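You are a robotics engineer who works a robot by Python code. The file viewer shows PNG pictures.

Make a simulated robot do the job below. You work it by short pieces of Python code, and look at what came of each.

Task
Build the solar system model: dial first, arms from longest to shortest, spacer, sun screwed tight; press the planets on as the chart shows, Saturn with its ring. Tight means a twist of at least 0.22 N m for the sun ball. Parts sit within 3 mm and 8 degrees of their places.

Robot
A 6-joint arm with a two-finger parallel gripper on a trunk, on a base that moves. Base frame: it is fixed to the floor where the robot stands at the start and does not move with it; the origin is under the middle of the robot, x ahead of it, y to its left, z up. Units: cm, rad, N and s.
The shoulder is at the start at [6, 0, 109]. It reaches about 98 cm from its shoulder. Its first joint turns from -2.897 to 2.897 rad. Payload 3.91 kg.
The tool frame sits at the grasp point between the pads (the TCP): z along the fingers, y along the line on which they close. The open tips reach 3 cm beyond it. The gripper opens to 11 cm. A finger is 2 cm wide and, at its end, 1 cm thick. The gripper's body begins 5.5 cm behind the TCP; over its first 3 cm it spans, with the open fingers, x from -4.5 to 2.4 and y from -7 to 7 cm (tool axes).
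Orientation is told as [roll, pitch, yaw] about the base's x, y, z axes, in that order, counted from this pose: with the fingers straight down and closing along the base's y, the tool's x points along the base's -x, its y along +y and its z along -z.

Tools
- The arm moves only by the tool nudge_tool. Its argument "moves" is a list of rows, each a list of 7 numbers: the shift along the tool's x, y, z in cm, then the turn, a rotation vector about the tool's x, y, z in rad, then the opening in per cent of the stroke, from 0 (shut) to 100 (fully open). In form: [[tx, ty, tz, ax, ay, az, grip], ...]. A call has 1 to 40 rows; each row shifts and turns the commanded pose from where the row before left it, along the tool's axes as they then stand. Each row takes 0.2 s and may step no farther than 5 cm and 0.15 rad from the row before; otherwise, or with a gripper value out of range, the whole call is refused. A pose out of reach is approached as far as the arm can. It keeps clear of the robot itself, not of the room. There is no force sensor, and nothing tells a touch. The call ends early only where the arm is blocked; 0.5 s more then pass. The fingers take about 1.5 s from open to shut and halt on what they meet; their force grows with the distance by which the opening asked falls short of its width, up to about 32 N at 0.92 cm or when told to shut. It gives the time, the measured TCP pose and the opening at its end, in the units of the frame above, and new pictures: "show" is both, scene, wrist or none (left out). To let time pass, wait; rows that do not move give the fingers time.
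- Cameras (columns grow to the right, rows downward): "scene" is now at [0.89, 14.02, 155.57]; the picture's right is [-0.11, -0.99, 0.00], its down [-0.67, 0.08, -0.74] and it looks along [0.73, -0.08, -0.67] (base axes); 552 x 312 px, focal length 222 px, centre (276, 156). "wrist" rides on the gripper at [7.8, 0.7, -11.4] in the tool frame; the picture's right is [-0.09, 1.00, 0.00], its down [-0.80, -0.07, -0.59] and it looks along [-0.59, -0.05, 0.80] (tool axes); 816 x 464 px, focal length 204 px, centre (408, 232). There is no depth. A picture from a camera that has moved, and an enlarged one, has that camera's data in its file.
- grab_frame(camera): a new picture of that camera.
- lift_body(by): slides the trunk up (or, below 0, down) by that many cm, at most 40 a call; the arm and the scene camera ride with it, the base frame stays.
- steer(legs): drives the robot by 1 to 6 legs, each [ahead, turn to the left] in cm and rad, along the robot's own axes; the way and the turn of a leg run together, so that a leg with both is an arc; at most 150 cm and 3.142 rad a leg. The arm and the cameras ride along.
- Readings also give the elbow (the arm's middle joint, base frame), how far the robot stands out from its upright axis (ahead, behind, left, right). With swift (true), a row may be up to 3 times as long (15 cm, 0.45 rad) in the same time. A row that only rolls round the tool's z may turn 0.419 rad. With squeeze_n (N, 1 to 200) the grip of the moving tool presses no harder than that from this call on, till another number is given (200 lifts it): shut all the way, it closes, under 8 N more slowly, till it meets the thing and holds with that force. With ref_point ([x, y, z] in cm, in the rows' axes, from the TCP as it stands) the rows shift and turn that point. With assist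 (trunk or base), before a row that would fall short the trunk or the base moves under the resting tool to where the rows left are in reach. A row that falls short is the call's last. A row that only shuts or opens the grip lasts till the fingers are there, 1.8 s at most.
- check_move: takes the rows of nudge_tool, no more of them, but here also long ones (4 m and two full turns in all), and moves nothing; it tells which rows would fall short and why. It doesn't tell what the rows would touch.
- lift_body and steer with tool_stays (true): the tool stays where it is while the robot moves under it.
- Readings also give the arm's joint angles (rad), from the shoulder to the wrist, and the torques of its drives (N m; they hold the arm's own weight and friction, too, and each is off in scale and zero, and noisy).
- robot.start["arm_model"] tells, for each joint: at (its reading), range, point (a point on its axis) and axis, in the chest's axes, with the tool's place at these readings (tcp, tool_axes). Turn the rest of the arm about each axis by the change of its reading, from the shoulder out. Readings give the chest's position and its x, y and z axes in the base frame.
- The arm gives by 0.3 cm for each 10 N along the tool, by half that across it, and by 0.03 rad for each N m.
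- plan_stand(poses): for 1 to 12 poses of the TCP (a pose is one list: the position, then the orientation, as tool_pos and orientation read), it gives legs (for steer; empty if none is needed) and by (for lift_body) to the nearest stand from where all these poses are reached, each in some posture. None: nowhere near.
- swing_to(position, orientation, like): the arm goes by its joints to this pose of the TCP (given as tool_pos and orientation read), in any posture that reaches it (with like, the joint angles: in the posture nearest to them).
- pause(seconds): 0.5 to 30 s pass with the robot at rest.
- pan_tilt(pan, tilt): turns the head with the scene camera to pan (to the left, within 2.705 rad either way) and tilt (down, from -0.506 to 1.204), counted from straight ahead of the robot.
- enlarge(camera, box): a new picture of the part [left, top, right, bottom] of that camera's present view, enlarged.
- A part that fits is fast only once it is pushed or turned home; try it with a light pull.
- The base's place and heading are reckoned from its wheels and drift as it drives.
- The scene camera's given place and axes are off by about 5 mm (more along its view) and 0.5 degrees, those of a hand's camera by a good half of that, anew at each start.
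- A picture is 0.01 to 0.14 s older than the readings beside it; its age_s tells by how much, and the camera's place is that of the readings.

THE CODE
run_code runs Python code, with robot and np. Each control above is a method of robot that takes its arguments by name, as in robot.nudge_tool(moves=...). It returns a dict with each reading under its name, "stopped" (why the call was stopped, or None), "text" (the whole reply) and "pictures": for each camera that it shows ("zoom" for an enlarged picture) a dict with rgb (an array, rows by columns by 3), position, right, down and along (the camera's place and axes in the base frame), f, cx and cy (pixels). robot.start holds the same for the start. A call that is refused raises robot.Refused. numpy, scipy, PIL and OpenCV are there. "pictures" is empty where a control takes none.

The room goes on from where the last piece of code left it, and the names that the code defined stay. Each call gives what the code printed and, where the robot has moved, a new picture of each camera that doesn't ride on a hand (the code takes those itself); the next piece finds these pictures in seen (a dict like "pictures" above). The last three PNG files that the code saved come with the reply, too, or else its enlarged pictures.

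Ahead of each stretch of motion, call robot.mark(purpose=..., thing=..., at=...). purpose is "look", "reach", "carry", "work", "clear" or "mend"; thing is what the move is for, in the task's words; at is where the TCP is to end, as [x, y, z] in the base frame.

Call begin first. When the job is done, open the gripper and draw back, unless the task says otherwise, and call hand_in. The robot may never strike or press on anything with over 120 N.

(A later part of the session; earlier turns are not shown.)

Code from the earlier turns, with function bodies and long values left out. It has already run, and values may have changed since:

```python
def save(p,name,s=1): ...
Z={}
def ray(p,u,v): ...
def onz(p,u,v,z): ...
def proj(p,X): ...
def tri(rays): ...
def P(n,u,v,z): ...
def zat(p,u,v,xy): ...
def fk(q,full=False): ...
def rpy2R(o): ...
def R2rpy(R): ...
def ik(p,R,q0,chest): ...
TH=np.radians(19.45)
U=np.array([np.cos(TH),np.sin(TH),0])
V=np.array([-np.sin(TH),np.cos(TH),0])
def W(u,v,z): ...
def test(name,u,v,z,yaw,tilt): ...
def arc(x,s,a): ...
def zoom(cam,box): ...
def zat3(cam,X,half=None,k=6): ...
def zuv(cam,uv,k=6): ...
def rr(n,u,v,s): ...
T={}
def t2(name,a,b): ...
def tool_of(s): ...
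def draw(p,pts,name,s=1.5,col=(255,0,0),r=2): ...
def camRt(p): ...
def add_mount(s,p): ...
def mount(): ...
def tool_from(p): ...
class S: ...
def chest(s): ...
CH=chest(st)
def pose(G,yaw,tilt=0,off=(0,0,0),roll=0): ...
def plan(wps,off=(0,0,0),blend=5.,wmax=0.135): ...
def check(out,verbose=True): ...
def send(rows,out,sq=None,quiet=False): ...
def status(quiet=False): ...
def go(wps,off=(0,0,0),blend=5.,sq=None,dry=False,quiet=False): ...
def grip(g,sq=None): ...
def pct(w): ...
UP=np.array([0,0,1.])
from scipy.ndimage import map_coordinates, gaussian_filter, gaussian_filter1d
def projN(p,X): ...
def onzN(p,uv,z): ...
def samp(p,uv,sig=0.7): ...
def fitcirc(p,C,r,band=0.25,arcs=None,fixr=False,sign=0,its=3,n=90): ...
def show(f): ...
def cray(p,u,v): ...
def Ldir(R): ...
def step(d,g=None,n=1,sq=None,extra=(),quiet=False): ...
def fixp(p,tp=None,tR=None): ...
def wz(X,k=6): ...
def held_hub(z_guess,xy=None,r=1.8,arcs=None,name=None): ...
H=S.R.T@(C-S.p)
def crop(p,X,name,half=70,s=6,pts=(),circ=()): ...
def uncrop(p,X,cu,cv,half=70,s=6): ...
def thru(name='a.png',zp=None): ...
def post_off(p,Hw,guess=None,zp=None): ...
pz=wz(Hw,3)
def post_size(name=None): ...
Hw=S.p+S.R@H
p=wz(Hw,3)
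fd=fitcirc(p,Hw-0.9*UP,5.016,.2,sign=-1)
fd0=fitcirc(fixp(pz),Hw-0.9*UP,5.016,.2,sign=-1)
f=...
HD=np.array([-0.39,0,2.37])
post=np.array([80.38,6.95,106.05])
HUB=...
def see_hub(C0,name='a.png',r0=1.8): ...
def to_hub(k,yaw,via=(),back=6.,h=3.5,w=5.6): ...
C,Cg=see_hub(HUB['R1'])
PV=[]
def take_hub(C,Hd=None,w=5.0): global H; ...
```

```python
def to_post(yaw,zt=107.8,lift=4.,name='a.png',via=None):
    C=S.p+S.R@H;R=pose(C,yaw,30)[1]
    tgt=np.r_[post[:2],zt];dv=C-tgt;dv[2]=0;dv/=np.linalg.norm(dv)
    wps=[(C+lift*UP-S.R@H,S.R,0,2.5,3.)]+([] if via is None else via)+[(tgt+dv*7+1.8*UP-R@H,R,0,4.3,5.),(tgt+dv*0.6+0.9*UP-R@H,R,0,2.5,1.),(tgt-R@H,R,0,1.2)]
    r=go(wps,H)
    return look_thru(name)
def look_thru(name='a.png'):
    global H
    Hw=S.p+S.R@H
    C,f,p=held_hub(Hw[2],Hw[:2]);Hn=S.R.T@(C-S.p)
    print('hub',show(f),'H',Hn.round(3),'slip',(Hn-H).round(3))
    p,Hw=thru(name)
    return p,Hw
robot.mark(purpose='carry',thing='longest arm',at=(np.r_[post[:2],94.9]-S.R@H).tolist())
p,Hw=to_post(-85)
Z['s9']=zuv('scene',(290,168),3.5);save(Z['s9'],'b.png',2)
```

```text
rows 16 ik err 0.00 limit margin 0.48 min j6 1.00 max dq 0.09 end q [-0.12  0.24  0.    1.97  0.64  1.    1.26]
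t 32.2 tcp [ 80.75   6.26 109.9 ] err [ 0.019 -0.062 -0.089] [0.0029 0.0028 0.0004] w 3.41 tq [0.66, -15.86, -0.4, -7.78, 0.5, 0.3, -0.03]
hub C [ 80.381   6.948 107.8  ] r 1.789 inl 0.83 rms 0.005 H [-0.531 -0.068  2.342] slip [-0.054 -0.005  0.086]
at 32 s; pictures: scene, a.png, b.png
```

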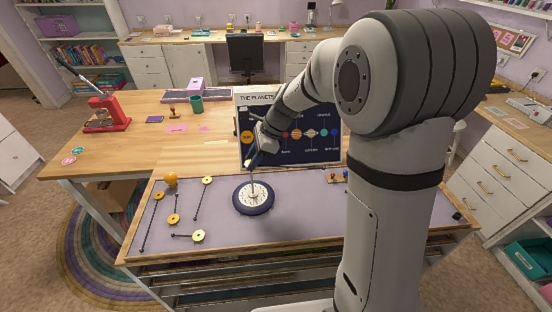

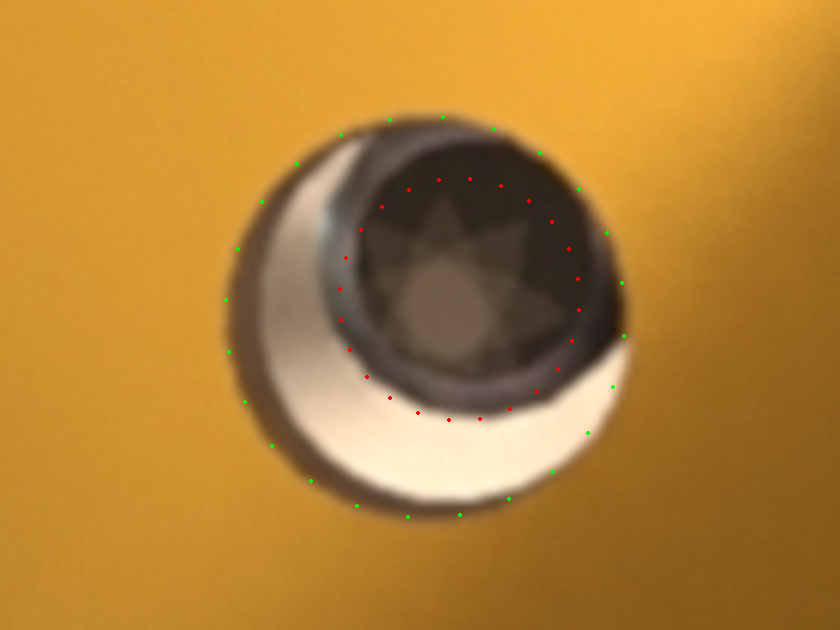

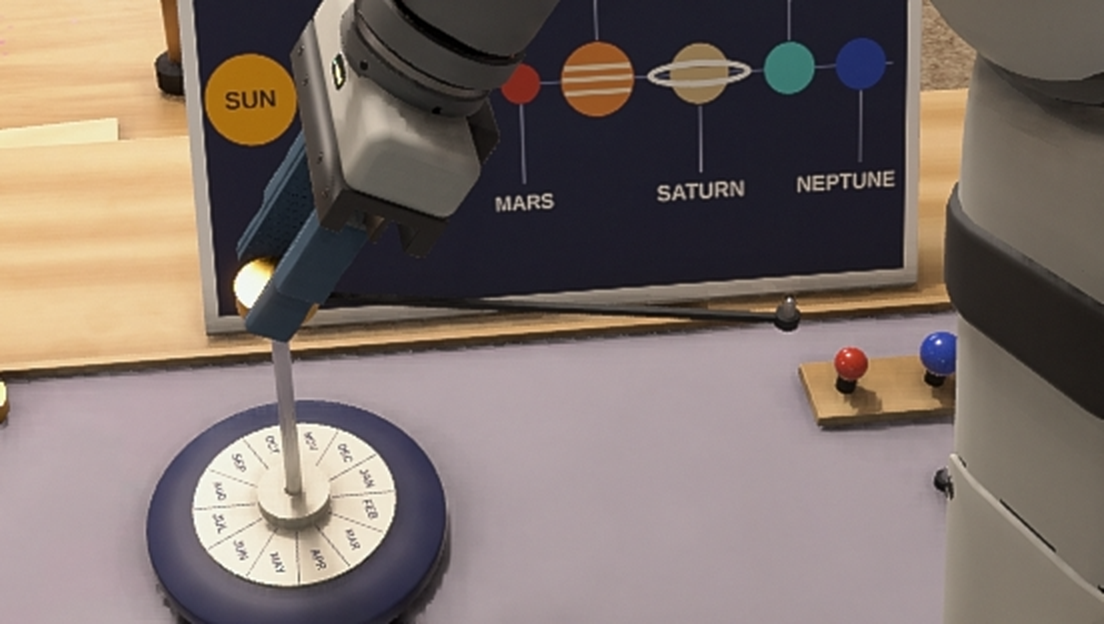

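```python
def dirv(a): return np.array([np.cos(TH+np.radians(a)),np.sin(TH+np.radians(a)),0])
tip=Hw+21.76*dirv(-98.3)-0.4*UP
print(proj(Z['s9'],tip)*2,proj(Z['s9'],tip-UP)*2)
d,fp,fh=post_off(p,Hw,(476,260));print(d)
r=step(np.r_[d,-0.3]);p,Hw=thru()
```

```text
[774.63702107 310.91601409] [771.47395437 326.92201043]
post C [ 80.404   7.02  106.05 ] r 0.324 inl 0.67 rms 0.010 | hole C [ 80.38   6.95 107.8 ] r 0.431 inl 0.79 rms 0.006
[0.02385582 0.06988418]
t 32.7 tcp [ 80.64   6.39 109.58] err [-0.116 -0.001 -0.112] [ 0.0026  0.0033 -0.0001] w 3.41 tq [0.25, -15.23, -0.28, -7.54, 0.6, 0.17, -0.06]
at 33 s; pictures: scene, a.png
```

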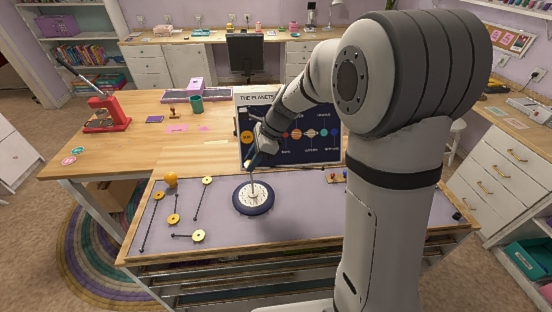

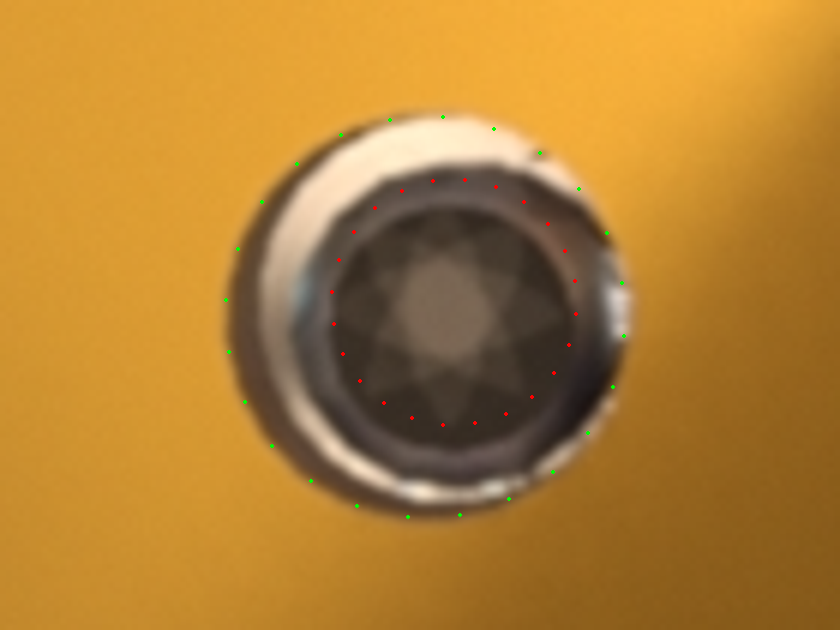

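```python
def thread(d,zfinal,deep=2.3):
    Hw=S.p+S.R@H;p0=S.p+np.r_[d,-0.05]
    e0=(S.mp-S.p)[2]
    r=go([(p0,S.R,0,.5,.03),(p0-deep*UP,S.R,0,.8)],quiet=True)
    e=(S.mp-S.p);print('threaded err',e.round(2),'tq',r['joint torques'])
    Hw=S.p+S.R@H;p=wz(Hw,6)
    C,f,_=held_hub(Hw[2],Hw[:2]);sl=S.R.T@(C-S.p)-H;print('slip',sl.round(2))
    crop(p,Hw,'a.png',circ=[(Hw,.434,(0,255,0)),(np.r_[Hw[:2],post[2]],.29,(255,0,0))])
    assert e[2]-e0<0.25 and np.linalg.norm(sl)<0.3,'not free'
    dz=Hw[2]-zfinal
    if dz>0.05:
        p0=S.p.copy()
        r=go([(p0-max(dz-1,dz/2)*UP,S.R,0,2.2,.5),(p0-dz*UP,S.R,0,1.)])
    return r
d=np.array(onz(p,*uncrop(p,Hw,453,327),post[2])[:2]-Hw[:2]);print(d)
r=thread(d*0.6,94.95)
Z['s10']=zuv('scene',(275,190),4);save(Z['s10'],'b.png',2)
pz=wz(S.p+S.R@H,3);save(pz,'c.png')
```

```text
[ 0.01754615 -0.05499239]
threaded err [-0.07  0.1  -0.14] tq [0.06, -16.1, -0.34, -7.65, 0.58, 0.23, -0.04]
slip [-0.07 -0.01  0.06]
rows 7 ik err 0.00 limit margin 0.49 min j6 0.76 max dq 0.05 end q [-0.12  0.46  0.    2.08  0.82  0.76  0.98]
t 35.7 tcp [80.75  6.32 97.08] err [-0.013 -0.041 -0.063] [0.0039 0.0072 0.0018] w 3.38 tq [1.72, -17.98, -0.17, -7.01, 0.32, -0.46, -0.06]
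at 36 s; pictures: scene, a.png, b.png, c.png
```

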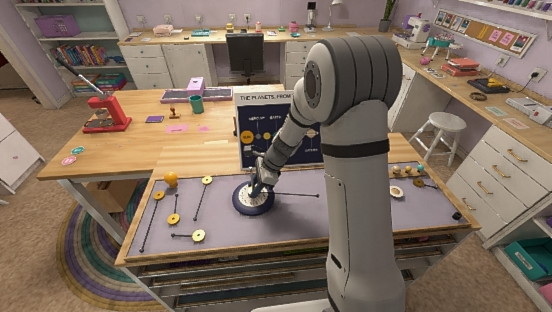

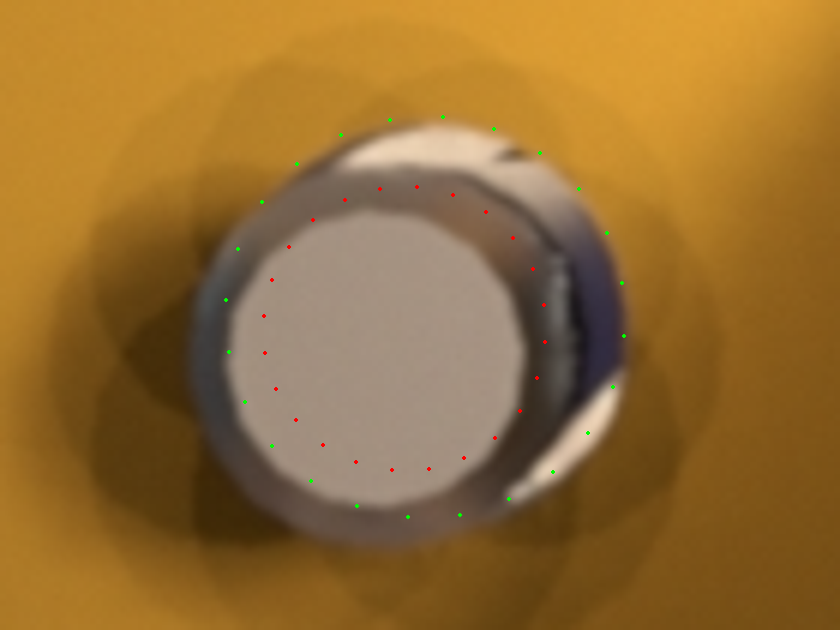

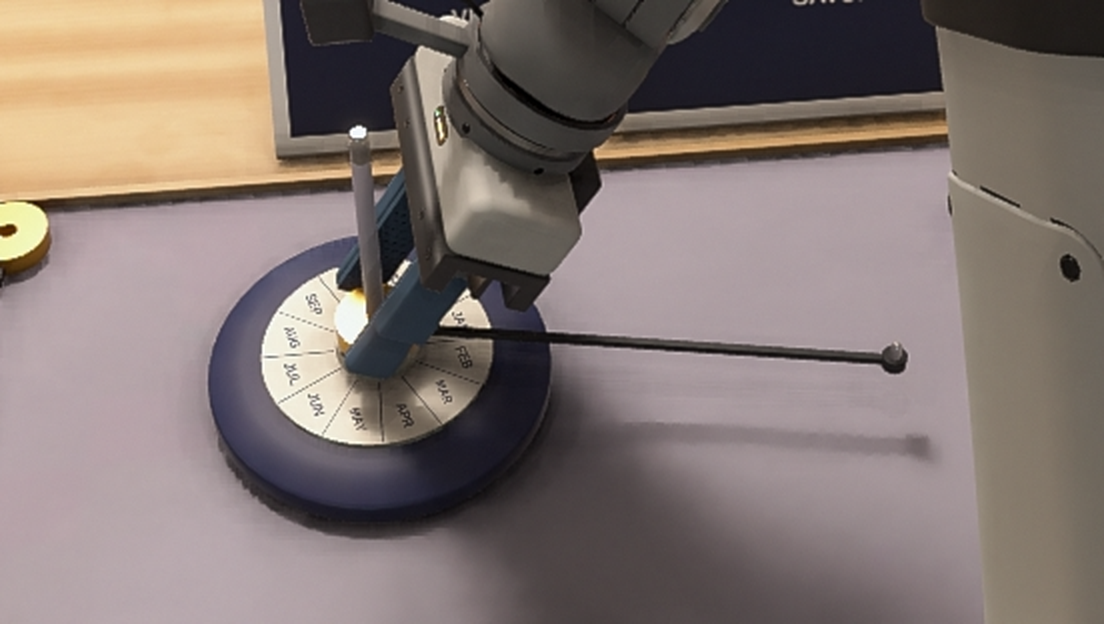

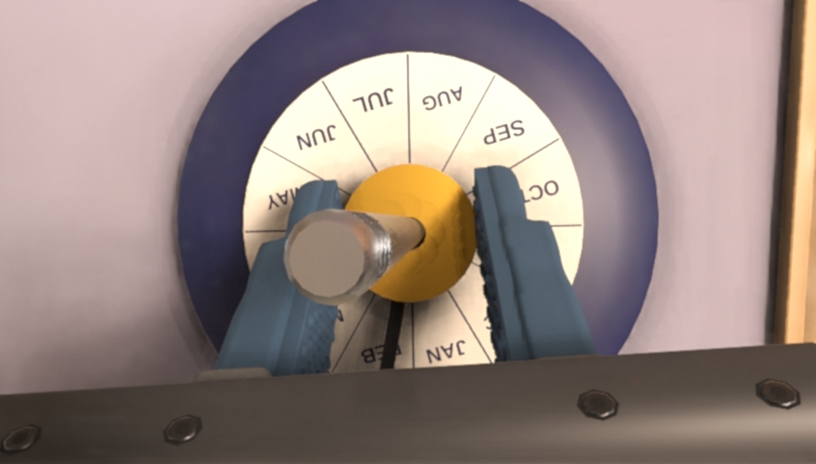

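```python
robot.mark(purpose='clear',thing='longest arm',at=(S.p+14*UP).tolist())
def release(w=5.0,name='a.png'):
    r=grip(pct(w));Hw=S.p+S.R@H
    p=wz(Hw,3);f=fitcirc(p,Hw,1.8,.2);C=p['position']+(f['C']-p['position'])*1.8/f['r']
    Rc,cc=p['given'];Cg=cc+Rc@(np.array([p['right'],p['down'],p['along']])@(C-p['position']))
    print('rest',show(f),'cmd frame',C.round(2),'given',Cg.round(2));draw(p,f['pts'],name,s=1,r=1);return Cg
release()
def uv_of(X): d=np.array(X)-np.r_[post[:2],0];return np.array([d@U,d@V,X[2]]).round(2)
def Wp(u,v,z): return np.r_[post[:2],z]+U*u+V*v
for k in HUB: print(k,uv_of(HUB[k]))
print('sun',uv_of(T['sun']),'rim inner',uv_of(onz(Z['a1'],240/2,215/2,90.5)),uv_of(onz(Z['a1'],232/2,215/2,91.3)),'back rim',uv_of(onz(Z['a1'],600/2,102/2,90.5)),'L4 by scene',uv_of(onz(Z['a1'],595/2,124/2,91.7)),'L1 by scene',uv_of(onz(Z['a1'],293/2,217/2,91.7)))
def test(name,G,yaw,tilt=30,off=HD):
    p,R=pose(G,yaw,tilt,off);d=np.array(G)-CH[0]-CH[1][:,0]*6;b=np.arctan2(d[1],d[0])-0.3686
    best=None
    for j5 in (0,.8,-.8):
        q,e=ik(p,R,[-b,0.6,0,1.4,j5,1.0,(b-np.radians(yaw)+np.pi)%(2*np.pi)-np.pi],CH)
        if best is None or e<best[1]-1e-3: best=(q,e)
    print(name,yaw,tilt,best[0].round(2),round(best[1],2))
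for y in (-100,-110,-120,-130,-145,-160): test('post',np.r_[post[:2],96],y);test('post',np.r_[post[:2],108],y)
for y in (-145,-160,-178): test('L1',HUB['L1'],y)
for y in (10,0,-20,-145,-160): test('L4',HUB['L4'],y)
Z['s11']=zuv('scene',(180,190),6);save(Z['s11'],'b.png',2)
```

```text
t 36.5 tcp [80.9   6.35 96.93] err [ 0.128 -0.01  -0.209] [0.0003 0.0022 0.0034] w 4.99 tq [0.14, -18.22, -0.2, -5.65, 0.29, 0.25, -0.01]
rest C [80.293  7.015 94.95 ] r 1.794 inl 0.86 rms 0.011 cmd frame [80.29  7.01 94.89] given [80.41  7.05 94.72]
R1 [ -8.91 -40.92  91.95]
R2 [-12.65 -33.34  91.95]
R3 [ -2.6  -39.12  91.95]
R4 [  0.96 -61.9   91.95]
L1 [ 3.63 34.09 91.9 ]
L2 [-6.79 26.36 91.9 ]
L3 [-13.32  17.17  91.9 ]
L4 [ 9.29 17.83 91.9 ]
sun [ 8.69 30.44 94.41] rim inner [ 4.78 37.93 90.5 ] [ 4.15 37.88 91.3 ] back rim [12.03 18.21 90.5 ] L4 by scene [ 9.08 17.86 91.7 ] L1 by scene [ 3.37 34.09 91.7 ]
post -100 30 [-0.13  0.39  0.    2.16  0.93  0.63  1.12] 0.0
post -100 30 [-0.13  0.18  0.    2.05  0.68  0.85  1.46] 0.0
post -110 30 [-0.14  0.36  0.    2.22  1.04  0.53  1.19] 0.0
post -110 30 [-0.14  0.14  0.    2.1   0.69  0.75  1.61] 0.0
post -120 30 [-0.17  0.33  0.    2.26  1.15  0.42  1.26] 0.0
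post -120 30 [-0.17  0.1   0.    2.15  0.68  0.64  1.79] 0.0
post -130 30 [-0.21  0.31  0.    2.3   1.27  0.32  1.32] 0.0
post -130 30 [-0.21  0.07  0.    2.18  0.62  0.53  2.02] 0.0
post -145 30 [-0.28  0.28  0.    2.34  1.48  0.15  1.4 ] 0.0
post -145 30 [-0.28  0.04  0.    2.22  0.39  0.4   2.52] 0.0
post -160 30 [-0.36  0.28  0.    2.35  1.06 -0.02 -4.17] 0.0
post -160 30 [-0.36  0.04  0.    2.23 -0.06  0.35 -3.05] 0.0
L1 -145 30 [-0.84  0.76  0.    1.59 -0.44  0.31 -2.5 ] 0.0
L1 -160 30 [-0.88  0.78  0.    1.55 -0.67  0.44 -2.02] 0.0
L1 -178 30 [-0.92  0.83  0.    1.44 -0.71  0.65 -1.69] 0.0
L4 10 30 [-0.5   1.16  0.    0.78  0.17  1.7   0.33] 0.0
L4 0 30 [-0.47  1.12  0.    0.85  0.24  1.64  0.46] 0.0
L4 -20 30 [-0.43  1.04  0.    1.02  0.37  1.47  0.7 ] 0.0
L4 -145 30 [-0.55  0.64  0.    1.84  0.11  0.14  3.01] 0.0
L4 -160 30 [-0.61  0.65  0.    1.83 -0.73  0.21 -2.18] 0.0
at 37 s; pictures: scene, a.png, b.png
```

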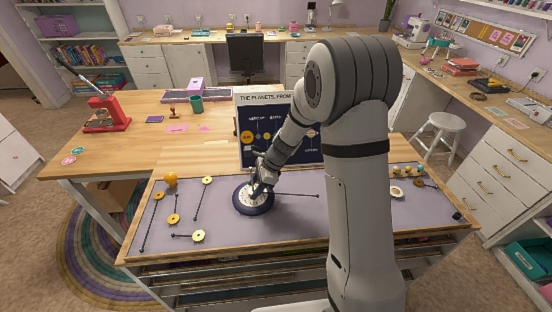

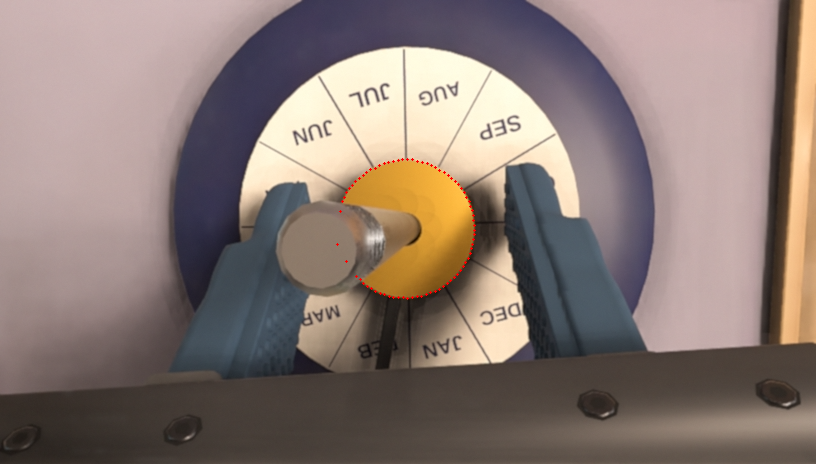

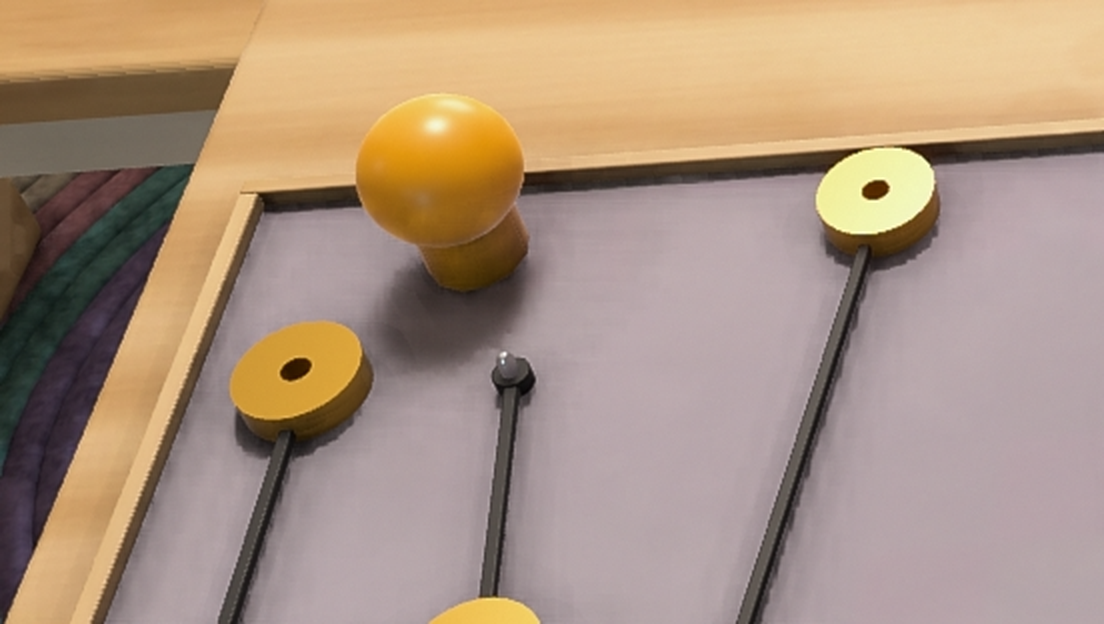

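```python
def to_hub2(k,yaw,via=(),h=3.5,w=5.0,zc=109.,dry=False):
    C=np.array(HUB[k]);pg,Rg=pose(C,yaw,30,HD)
    G=S.p+S.R@HD;up=G+UP*(zc-G[2])+Ldir(S.R)*1.5
    wps=[(up-S.R@HD,S.R,pct(w),4.,2.5)]+[(*pose(X,y,30,HD),pct(w),4.5,6.) for X,y in via]+[(pg+(h+4)*UP,Rg,pct(w),4.5,4.),(pg+h*UP,Rg,pct(w),2.5)]
    return go(wps,HD,dry=dry)
robot.mark(purpose='reach',thing='second longest arm',at=pose(HUB['L1'],145,30,HD)[0].tolist())
via=[(Wp(-3,20,109),85)]
rows,out=to_hub2('L1',145,via,dry=True,zc=110)
for p_,R_ in out[::2]: print(uv_of(p_+R_@HD),np.degrees(R2rpy(R_)[2]-TH).round())
print(robot.check_move(moves=rows[:40])['text'])
```

```text
rows 36 ik err 0.00 limit margin 0.26 min j6 0.79 max dq 0.10 end q [-0.96  0.95  0.    1.09 -0.57  1.17 -1.3 ]
[ 1.100e-01 -2.000e-02  9.667e+01] -85.0
[  0.17  -0.74 103.99] -85.0
[ 8.000e-02 -3.500e-01  1.096e+02] -77.0
[ -0.21   1.55 109.86] -62.0
[ -0.5    3.47 109.77] -47.0
[ -0.79   5.4  109.68] -31.0
[ -1.08   7.33 109.59] -16.0
[ -1.38   9.26 109.5 ] -1.0
[ -1.67  11.19 109.41] 15.0
[ -1.96  13.11 109.32] 30.0
[ -2.23  15.06 109.21] 45.0
[ -2.36  17.12 108.93] 61.0
[ -2.27  19.38 108.38] 76.0
[ -1.8   21.95 107.38] 92.0
[ -0.58  25.15 105.49] 107.0
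[  1.12  28.76 103.03] 122.0
[  2.82  32.36 100.45] 138.0
[ 3.63 34.09 96.27] 145.0
every row is in reach
at 37 s; pictures: scene
```

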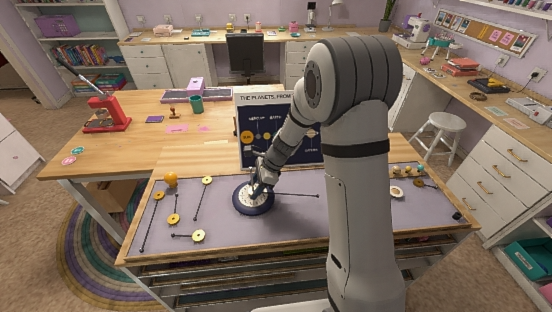

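```python
r=send(rows,out)
C,Cg=see_hub(HUB['L1']);save(S.pw,'w.png')
SUNV=[wz(T['sun'],4)];save(SUNV[0],'b.png')
```

```text
t 44.3 tcp [71.59 40.66 97.52] err [-0.049  0.134 -0.128] [-0.0056 -0.0029  0.0013] w 4.99 tq [0.51, -27.88, -0.25, -7.86, -0.57, 0.16, 0.01]
hole C [72.489 39.408 91.9  ] r 0.422 inl 1.00 rms 0.004 
hub C [72.49  39.411 91.9  ] r 1.797 inl 1.00 rms 0.004 
-> cmd frame [72.49 39.41 91.87] given frame [72.49 39.49 91.78]
at 44 s; pictures: scene, a.png, w.png, b.png
```

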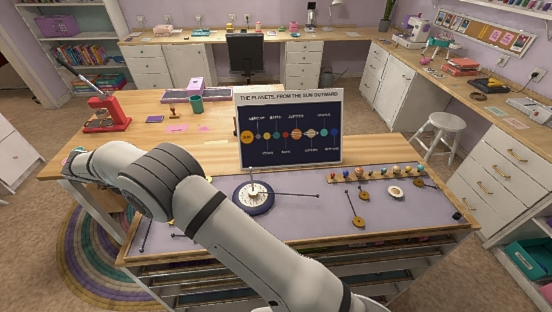

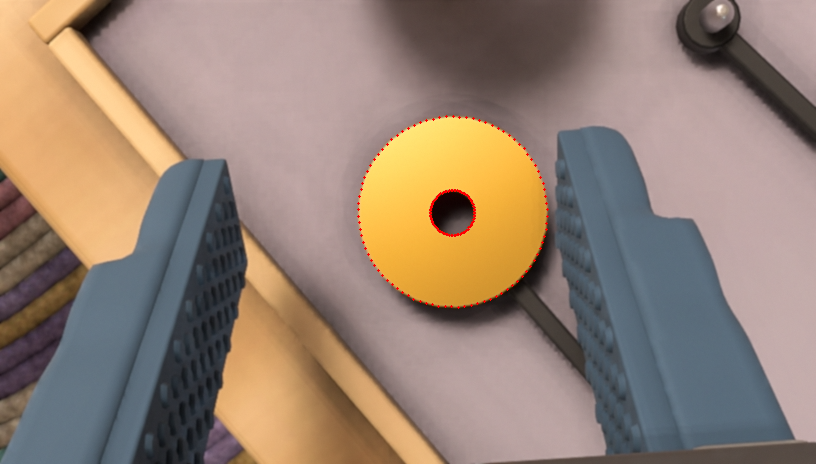

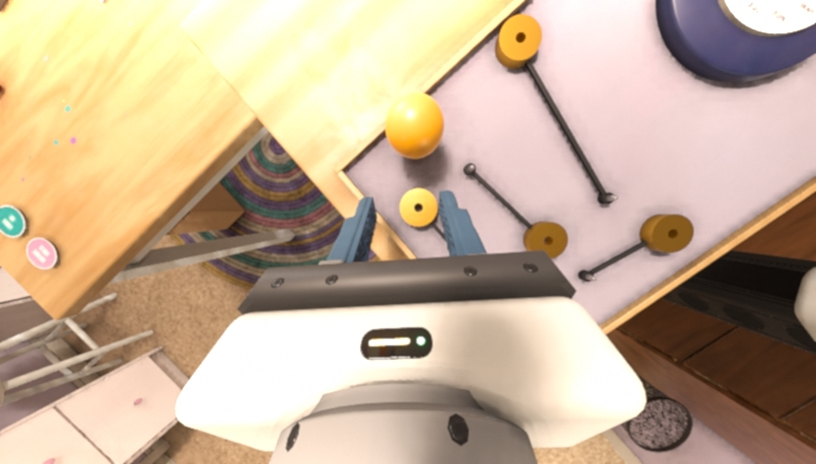

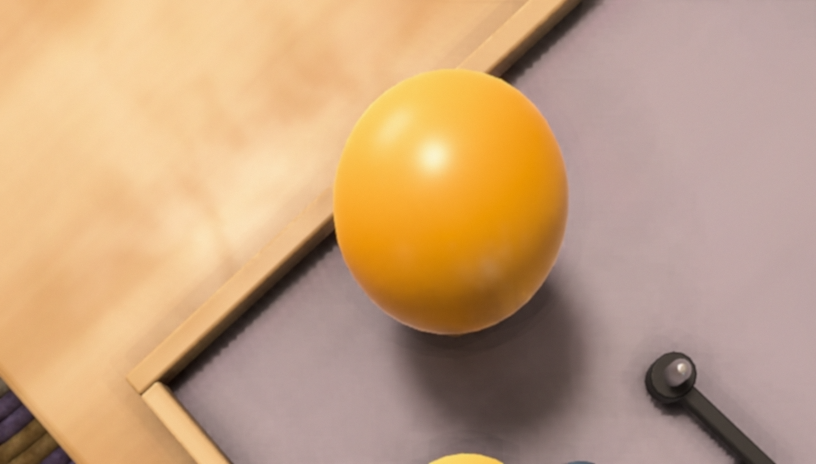

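```python
def given(p):
    q=dict(p);Rc,c=p['given'];q['position']=c;q['right'],q['down'],q['along']=Rc.T;return q
def hub_in(p,C0,r0=1.8,uv=None):
    uv0=proj(p,C0) if uv is None else uv;im=gaussian_filter(np.asarray(p['rgb'],float).sum(-1),4)
    sc=p['f']/((np.array(C0)-p['position'])@p['along']);w=int(0.9*sc);x0,y0=max(int(uv0[0])-w,0),max(int(uv0[1])-w,0)
    sub=im[y0:y0+2*w,x0:x0+2*w];j,i=np.unravel_index(sub.argmin(),sub.shape)
    c=onz(p,x0+i,y0+j,C0[2]);f=fitcirc(p,c,.42,.2,sign=1);f2=fitcirc(p,f['C'],r0,.15)
    return p['position']+(f2['C']-p['position'])*r0/f2['r'],f,f2
HV={}
for k,uv in (('L4',(520,38)),('L2',(548,240)),('L3',(673,233))):
    p=given(wz(uv,6));HV[k]=p;c0=onz(p,*proj(p,onz(S.pw,*uv,91.85)),91.85);Cc,f,f2=hub_in(p,c0);print(k,Cc.round(2),show(f2),HUB[k])
for k,p in zip(('L4','L3'),Z['hubs4']):
    Cc,f,f2=hub_in(given(p),HUB[k]);print('earlier',k,Cc.round(2),show(f2))
```

```text
L4 [83.19 26.39 91.73] C [83.124 26.468 91.85 ] r 1.789 inl 0.98 rms 0.005 [83.2, 26.85, 91.9]
L2 [65.81 29.63 92.16] C [65.705 29.467 91.85 ] r 1.829 inl 0.34 rms 0.013 [65.2, 29.55, 91.9]
L3 [62.98 19.29 92.42] C [62.698 18.674 91.85 ] r 1.854 inl 0.44 rms 0.020 [62.1, 18.7, 91.9]
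earlier L4 [83.3  26.39 91.93] C [83.295 26.418 91.9  ] r 1.802 inl 1.00 rms 0.009
earlier L3 [62.35 18.47 91.74] C [62.448 18.387 91.9  ] r 1.791 inl 0.97 rms 0.008
at 44 s; pictures: 125_zoom.png, 126_zoom.png, 127_zoom.png
```

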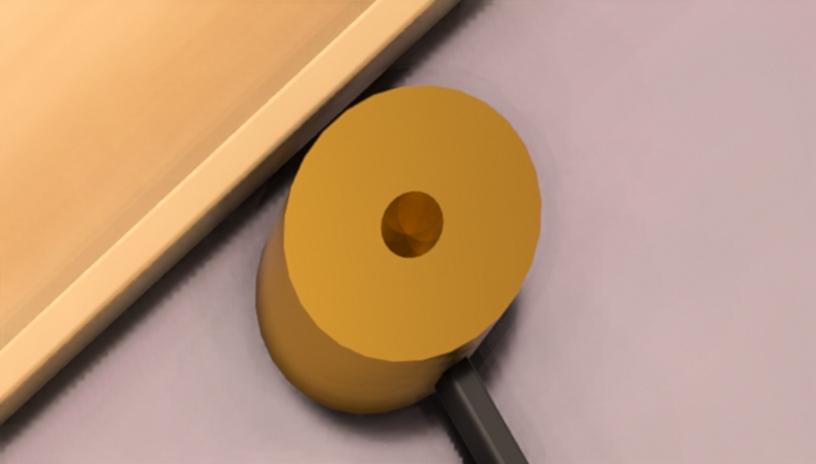

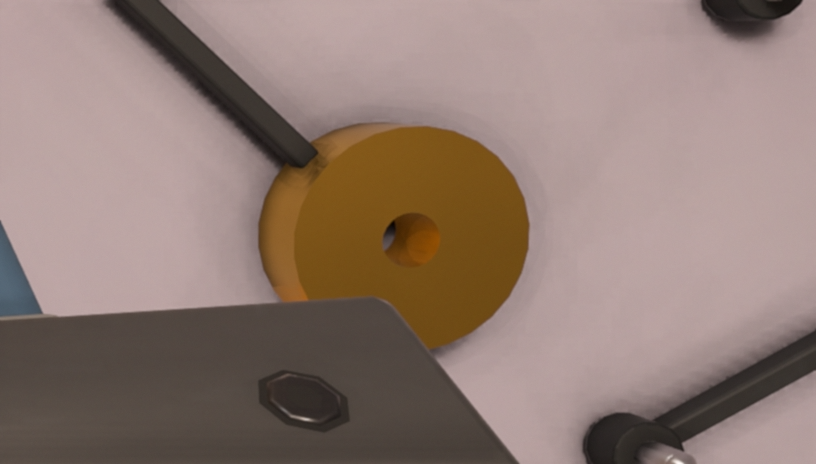

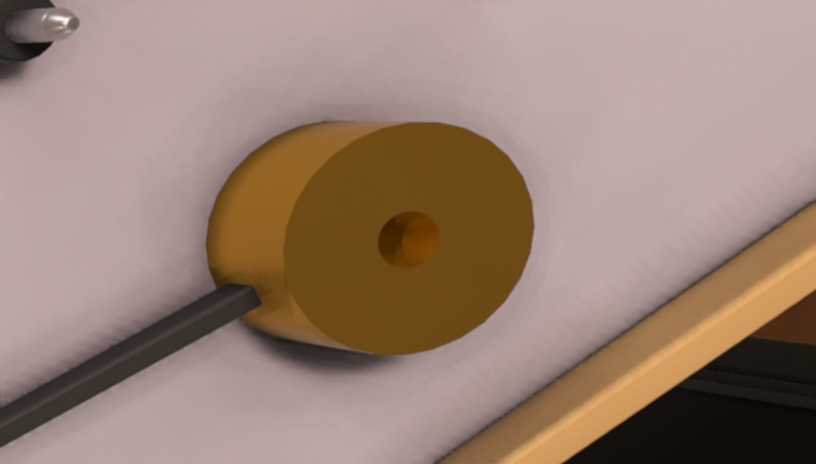

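```python
HUB['L4']=[83.25,26.4,91.85]
HUB['L2']=list(onz(HV['L2'],411,240,91.8));HUB['L3']=list((onz(HV['L3'],408,239,91.8)+np.array([62.4,18.42,91.8]))/2);print(HUB['L2'],HUB['L3'])
r=take_hub(C,w=4.4)
```

```text
[np.float64(65.39496706967063), np.float64(28.996549040662828), np.float64(91.8)] [np.float64(62.361753675411606), np.float64(18.37433044110107), np.float64(91.8)]
t 46.1 tcp [71.76 39.8  94.21] err [0.082 0.158 0.095] [ 0.0032 -0.0036 -0.0028] w 3.48 tq [0.46, -27.08, -0.5, -7.63, -0.46, 0.22, -0.03]
held C [72.477 39.464 91.87 ] r 1.776 inl 0.93 rms 0.005 H [-0.524 -0.059  2.543]
at 46 s; pictures: scene, a.png
```

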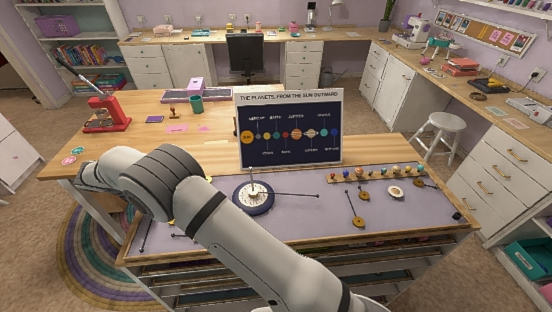

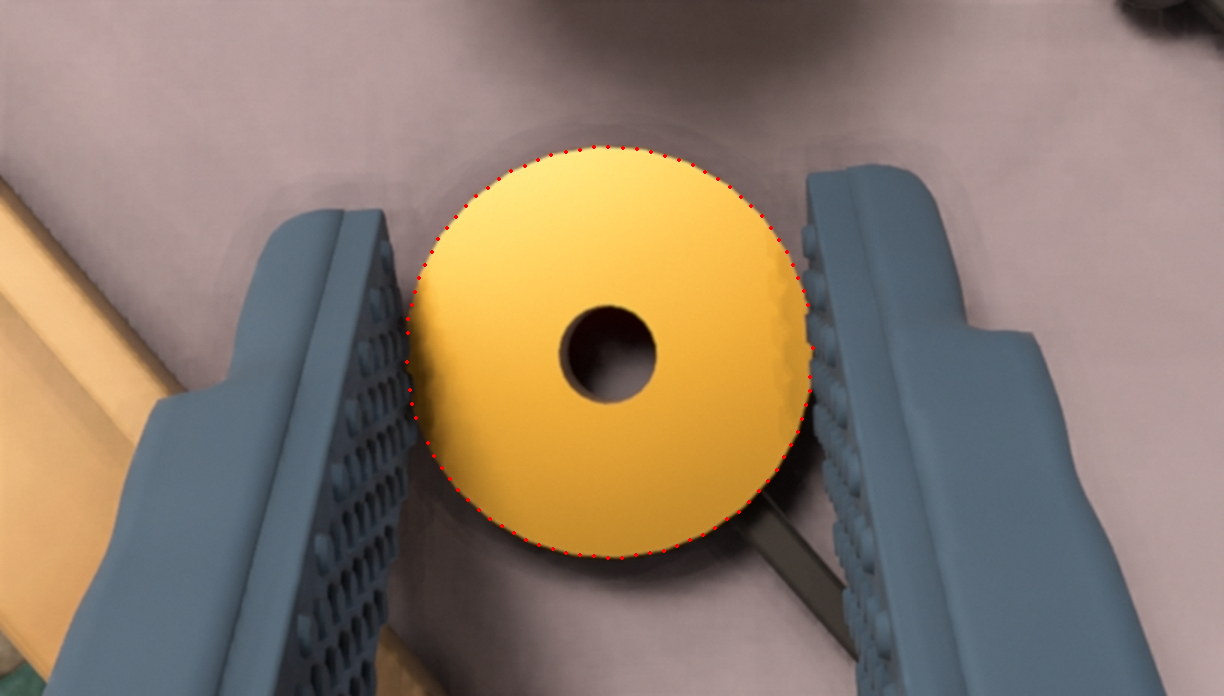

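```python
robot.mark(purpose='carry',thing='second longest arm',at=(np.r_[post[:2],96.1]-pose(post,122,30)[1]@H).tolist())
post[:2]=[80.40,6.97]
p,Hw=to_post(122,lift=6.)
Z['s12']=zuv('scene',(245,185),3);save(Z['s12'],'b.png',2);save(S.pw,'w.png')
```

```text
rows 14 ik err 0.00 limit margin 0.64 min j6 1.07 max dq 0.11 end q [-0.59  0.27  0.    1.93 -0.61  1.07 -1.18]
t 49.5 tcp [ 79.85   7.59 110.08] err [ 0.121  0.161 -0.181] [ 0.0015  0.0058 -0.0016] w 3.48 tq [0.09, -16.36, -0.18, -7.67, -0.61, 0.27, 0.02]
hub C [ 80.404   6.967 107.8  ] r 1.789 inl 0.82 rms 0.006 H [-0.57  -0.063  2.629] slip [-0.045 -0.004  0.086]
at 50 s; pictures: scene, a.png, b.png, w.png
```

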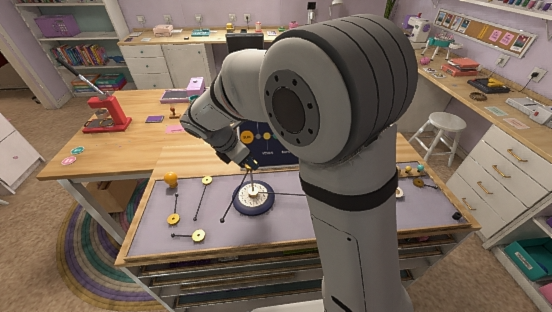

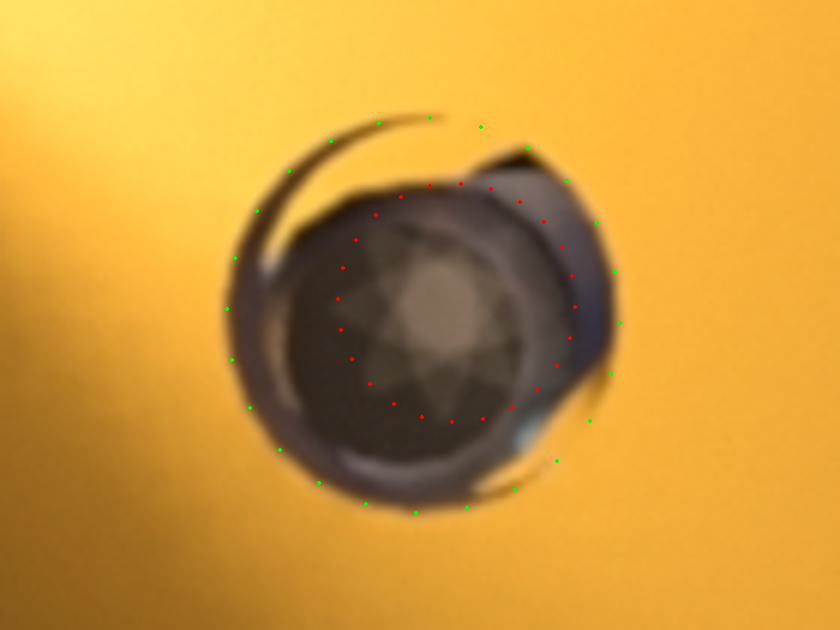

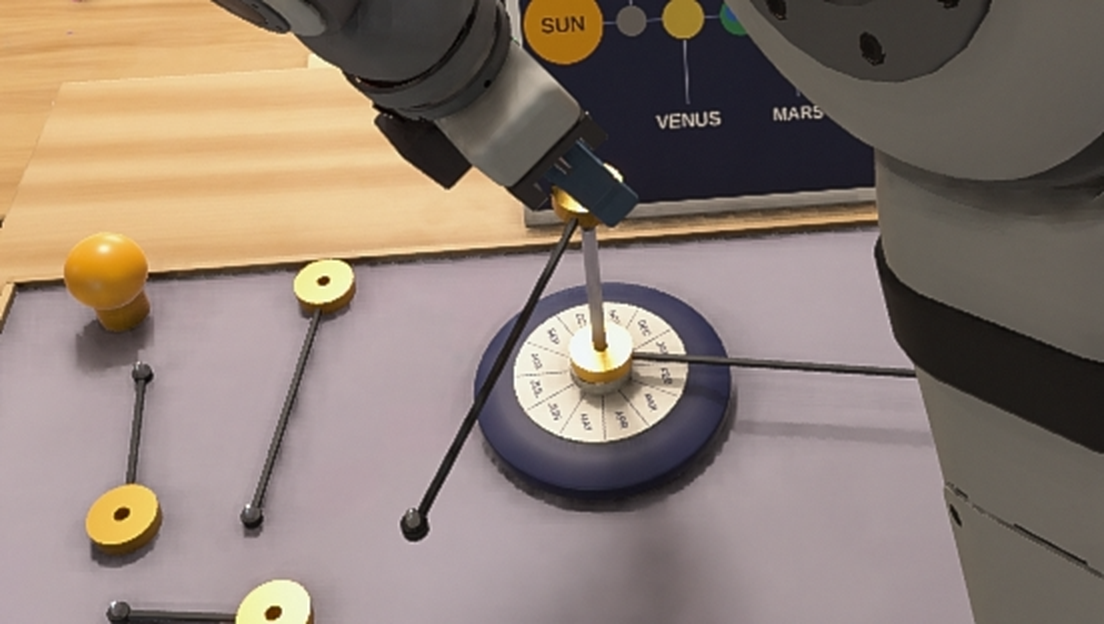

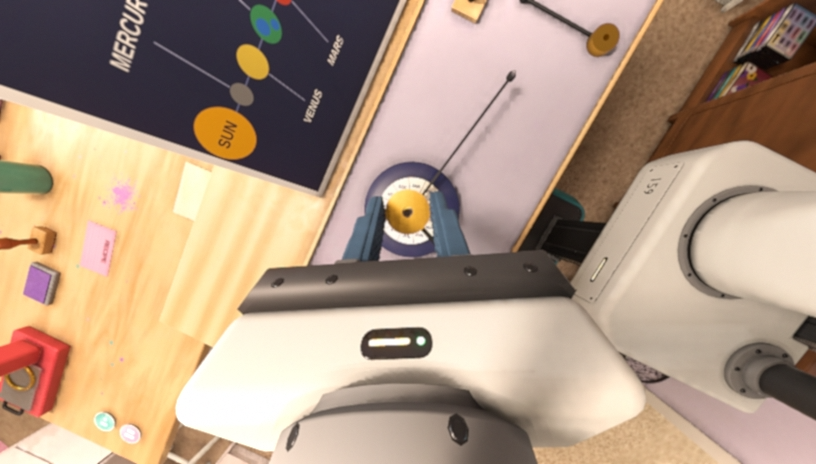

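```python
tip=Hw+20.1*dirv(159.7)-0.4*UP
print(proj(Z['s12'],tip)*2,proj(Z['s12'],tip-UP)*2,proj(Z['s12'],Hw)*2)
d0=np.array(onz(p,*uncrop(p,Hw,405,343),post[2])[:2]-Hw[:2]);print(d0)
S.st=robot.pause(seconds=0.5);status();p,Hw=thru()
```

```text
[415.67502192 521.81390482] [419.6255662  535.01678934] [586.17482621 182.24372396]
[0.01452457 0.15893097]
t 50.0 tcp [ 79.85   7.6  110.09] err [ 0.123  0.17  -0.173] [ 0.0016  0.0059 -0.0016] w 3.48 tq [0.47, -15.69, -0.22, -8.1, -0.57, 0.31, -0.05]
at 50 s; pictures: scene, a.png
```

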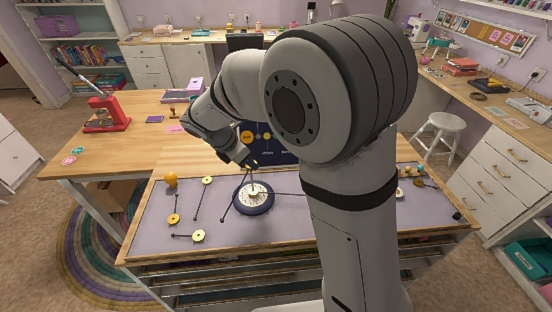

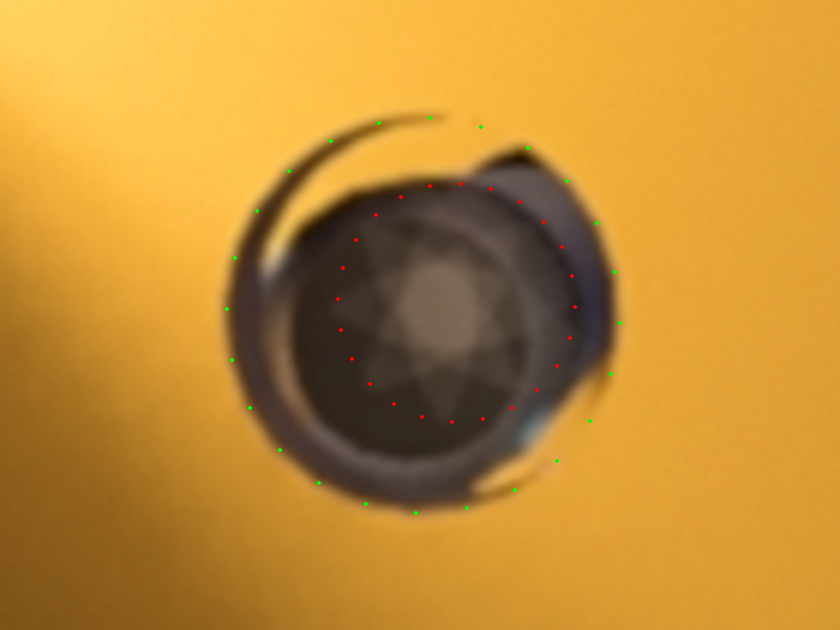

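```python
def offs(p,Hw,cu,cv): return np.array(onz(p,*uncrop(p,Hw,cu,cv),post[2])[:2]-Hw[:2])
d=offs(p,Hw,409,339);print(d)
r=step(np.r_[d*0.85,-0.1]);p,Hw=thru()
```

```text
[0.01498953 0.14511488]
t 50.5 tcp [ 79.72   7.68 110.02] err [-0.015  0.123 -0.142] [-0.0011  0.0046 -0.0008] w 3.48 tq [0.26, -15.7, -0.18, -7.77, -0.56, 0.33, -0.07]
at 51 s; pictures: scene, a.png
```

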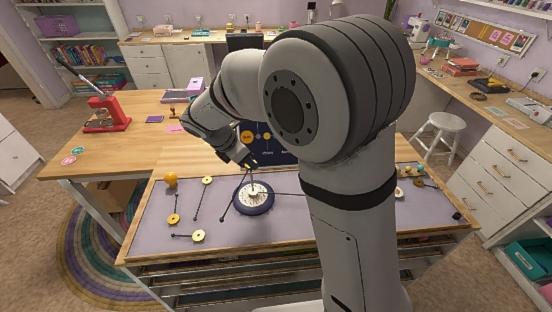

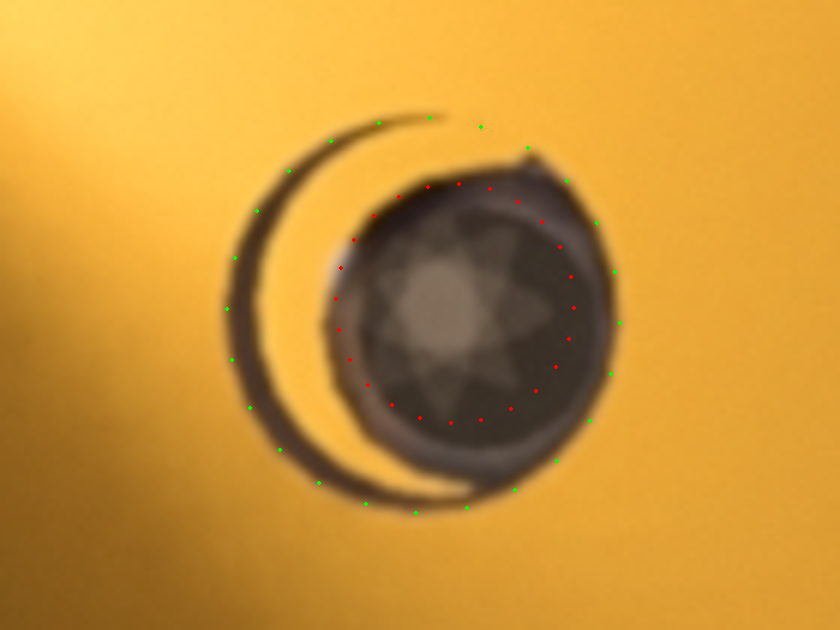

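```python
d=offs(p,Hw,482,328);print(d)
r=thread(d*0.8,96.2)
Z['s10']=zuv('scene',(245,195),4);save(Z['s10'],'b.png',2)
pz=wz(S.p+S.R@H,3);save(pz,'c.png')
```

```text
[-0.08814255 -0.00820262]
threaded err [ 0.07  0.13 -0.2 ] tq [0.81, -16.63, -0.49, -7.45, -0.57, 0.24, -0.04]
slip [-0.05 -0.    0.09]
rows 7 ik err 0.00 limit margin 0.53 min j6 0.84 max dq 0.04 end q [-0.59  0.45  0.    2.03 -0.73  0.84 -0.96]
t 53.6 tcp [79.74  7.73 98.63] err [ 0.078  0.184 -0.032] [-0.0015 -0.0038 -0.0011] w 3.48 tq [-1.27, -17.62, -0.32, -5.97, 0.17, -0.01, -0.04]
at 54 s; pictures: scene, a.png, b.png, c.png
```

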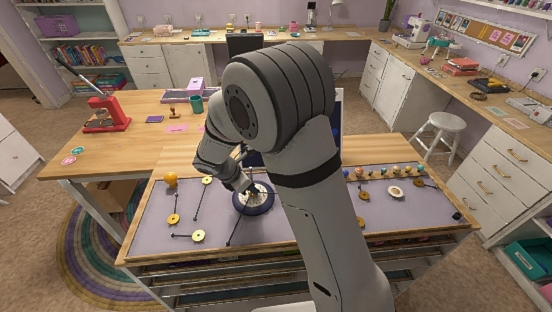

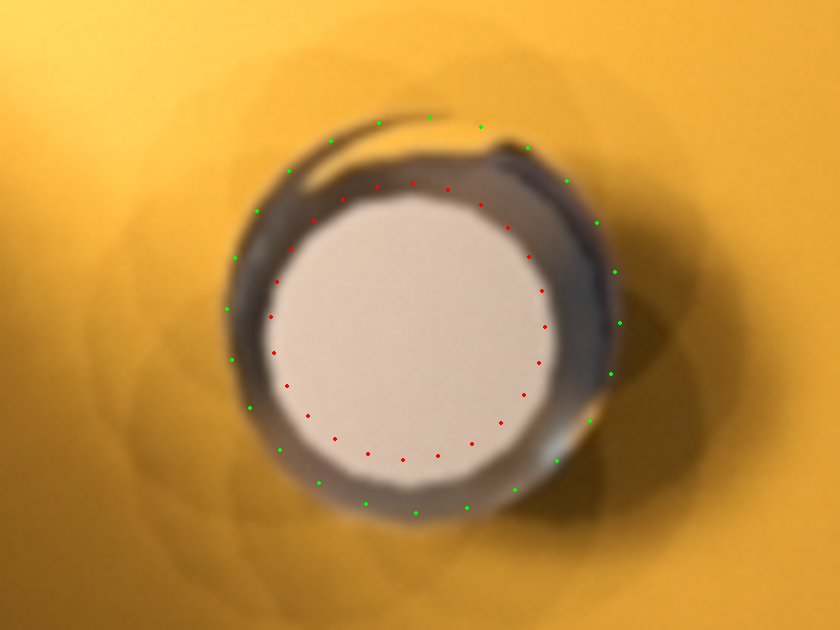

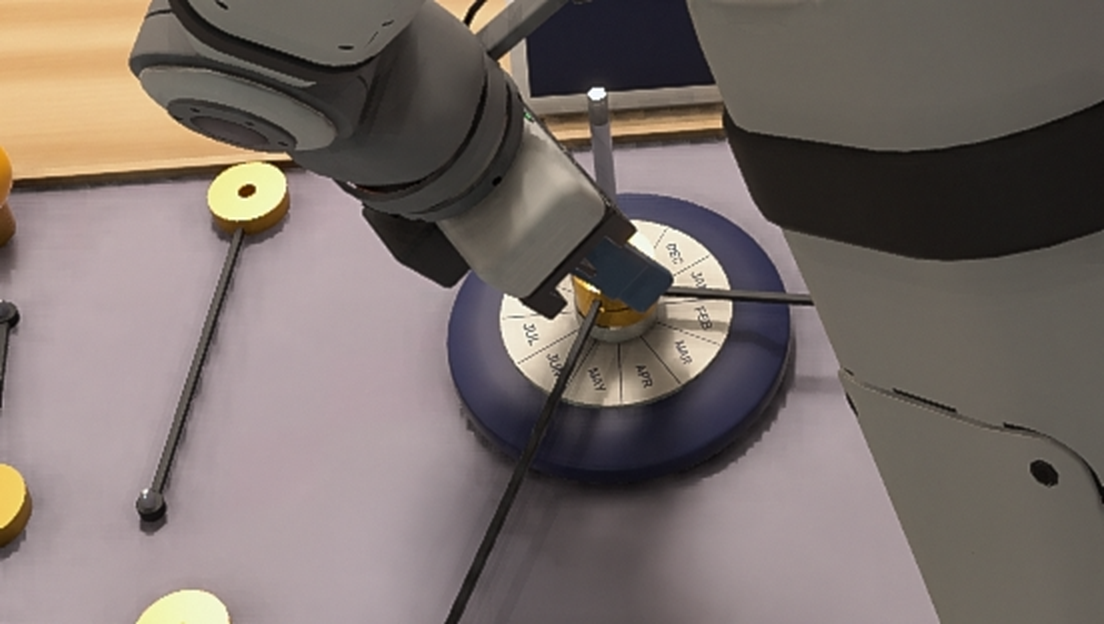

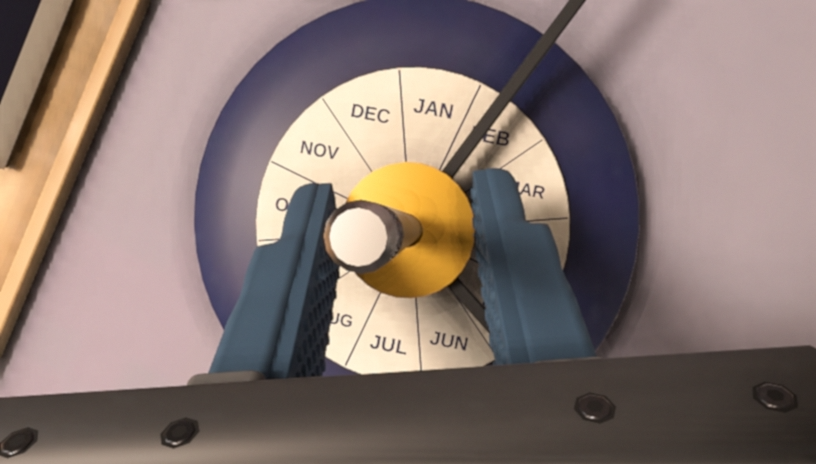

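```python
robot.mark(purpose='clear',thing='second longest arm',at=(S.p+12*UP).tolist())
release(w=4.6,name='b.png')
robot.mark(purpose='reach',thing='third arm',at=pose(HUB['L4'],0,30,HD)[0].tolist())
rows,out=to_hub2('L4',0,[(Wp(6,14,106),30)],dry=True,zc=110,w=4.6)
for p_,R_ in out[::2]: print(uv_of(p_+R_@HD),np.degrees(R2rpy(R_)[2]-TH).round())
```

```text
t 54.4 tcp [79.48  7.67 98.65] err [-0.185  0.117 -0.01 ] [-0.0016 -0.0022 -0.0001] w 4.58 tq [0.81, -18.17, -0.37, -6.26, -0.33, 0.37, -0.08]
rest C [80.468  6.97  96.2  ] r 1.765 inl 0.88 rms 0.008 cmd frame [80.48  6.98 95.88] given [80.33  7.07 95.91]
rows 22 ik err 0.00 limit margin 0.18 min j6 0.88 max dq 0.12 end q [-0.47  1.07  0.    0.86  0.24  1.68  0.47]
[-0.15  0.24 98.16] 122.0
[ -0.57   0.91 105.31] 122.0
[ -0.12   2.67 109.47] 112.0
[  0.99   4.75 108.93] 97.0
[  2.11   6.82 108.27] 82.0
[  3.23   8.89 107.62] 67.0
[  4.38  10.94 106.84] 52.0
[  5.58  12.94 105.72] 37.0
[  6.89  14.86 103.96] 22.0
[  8.42  16.59 100.7 ] 7.0
[ 9.16 17.37 96.2 ] 0.0
at 54 s; pictures: scene, b.png
```

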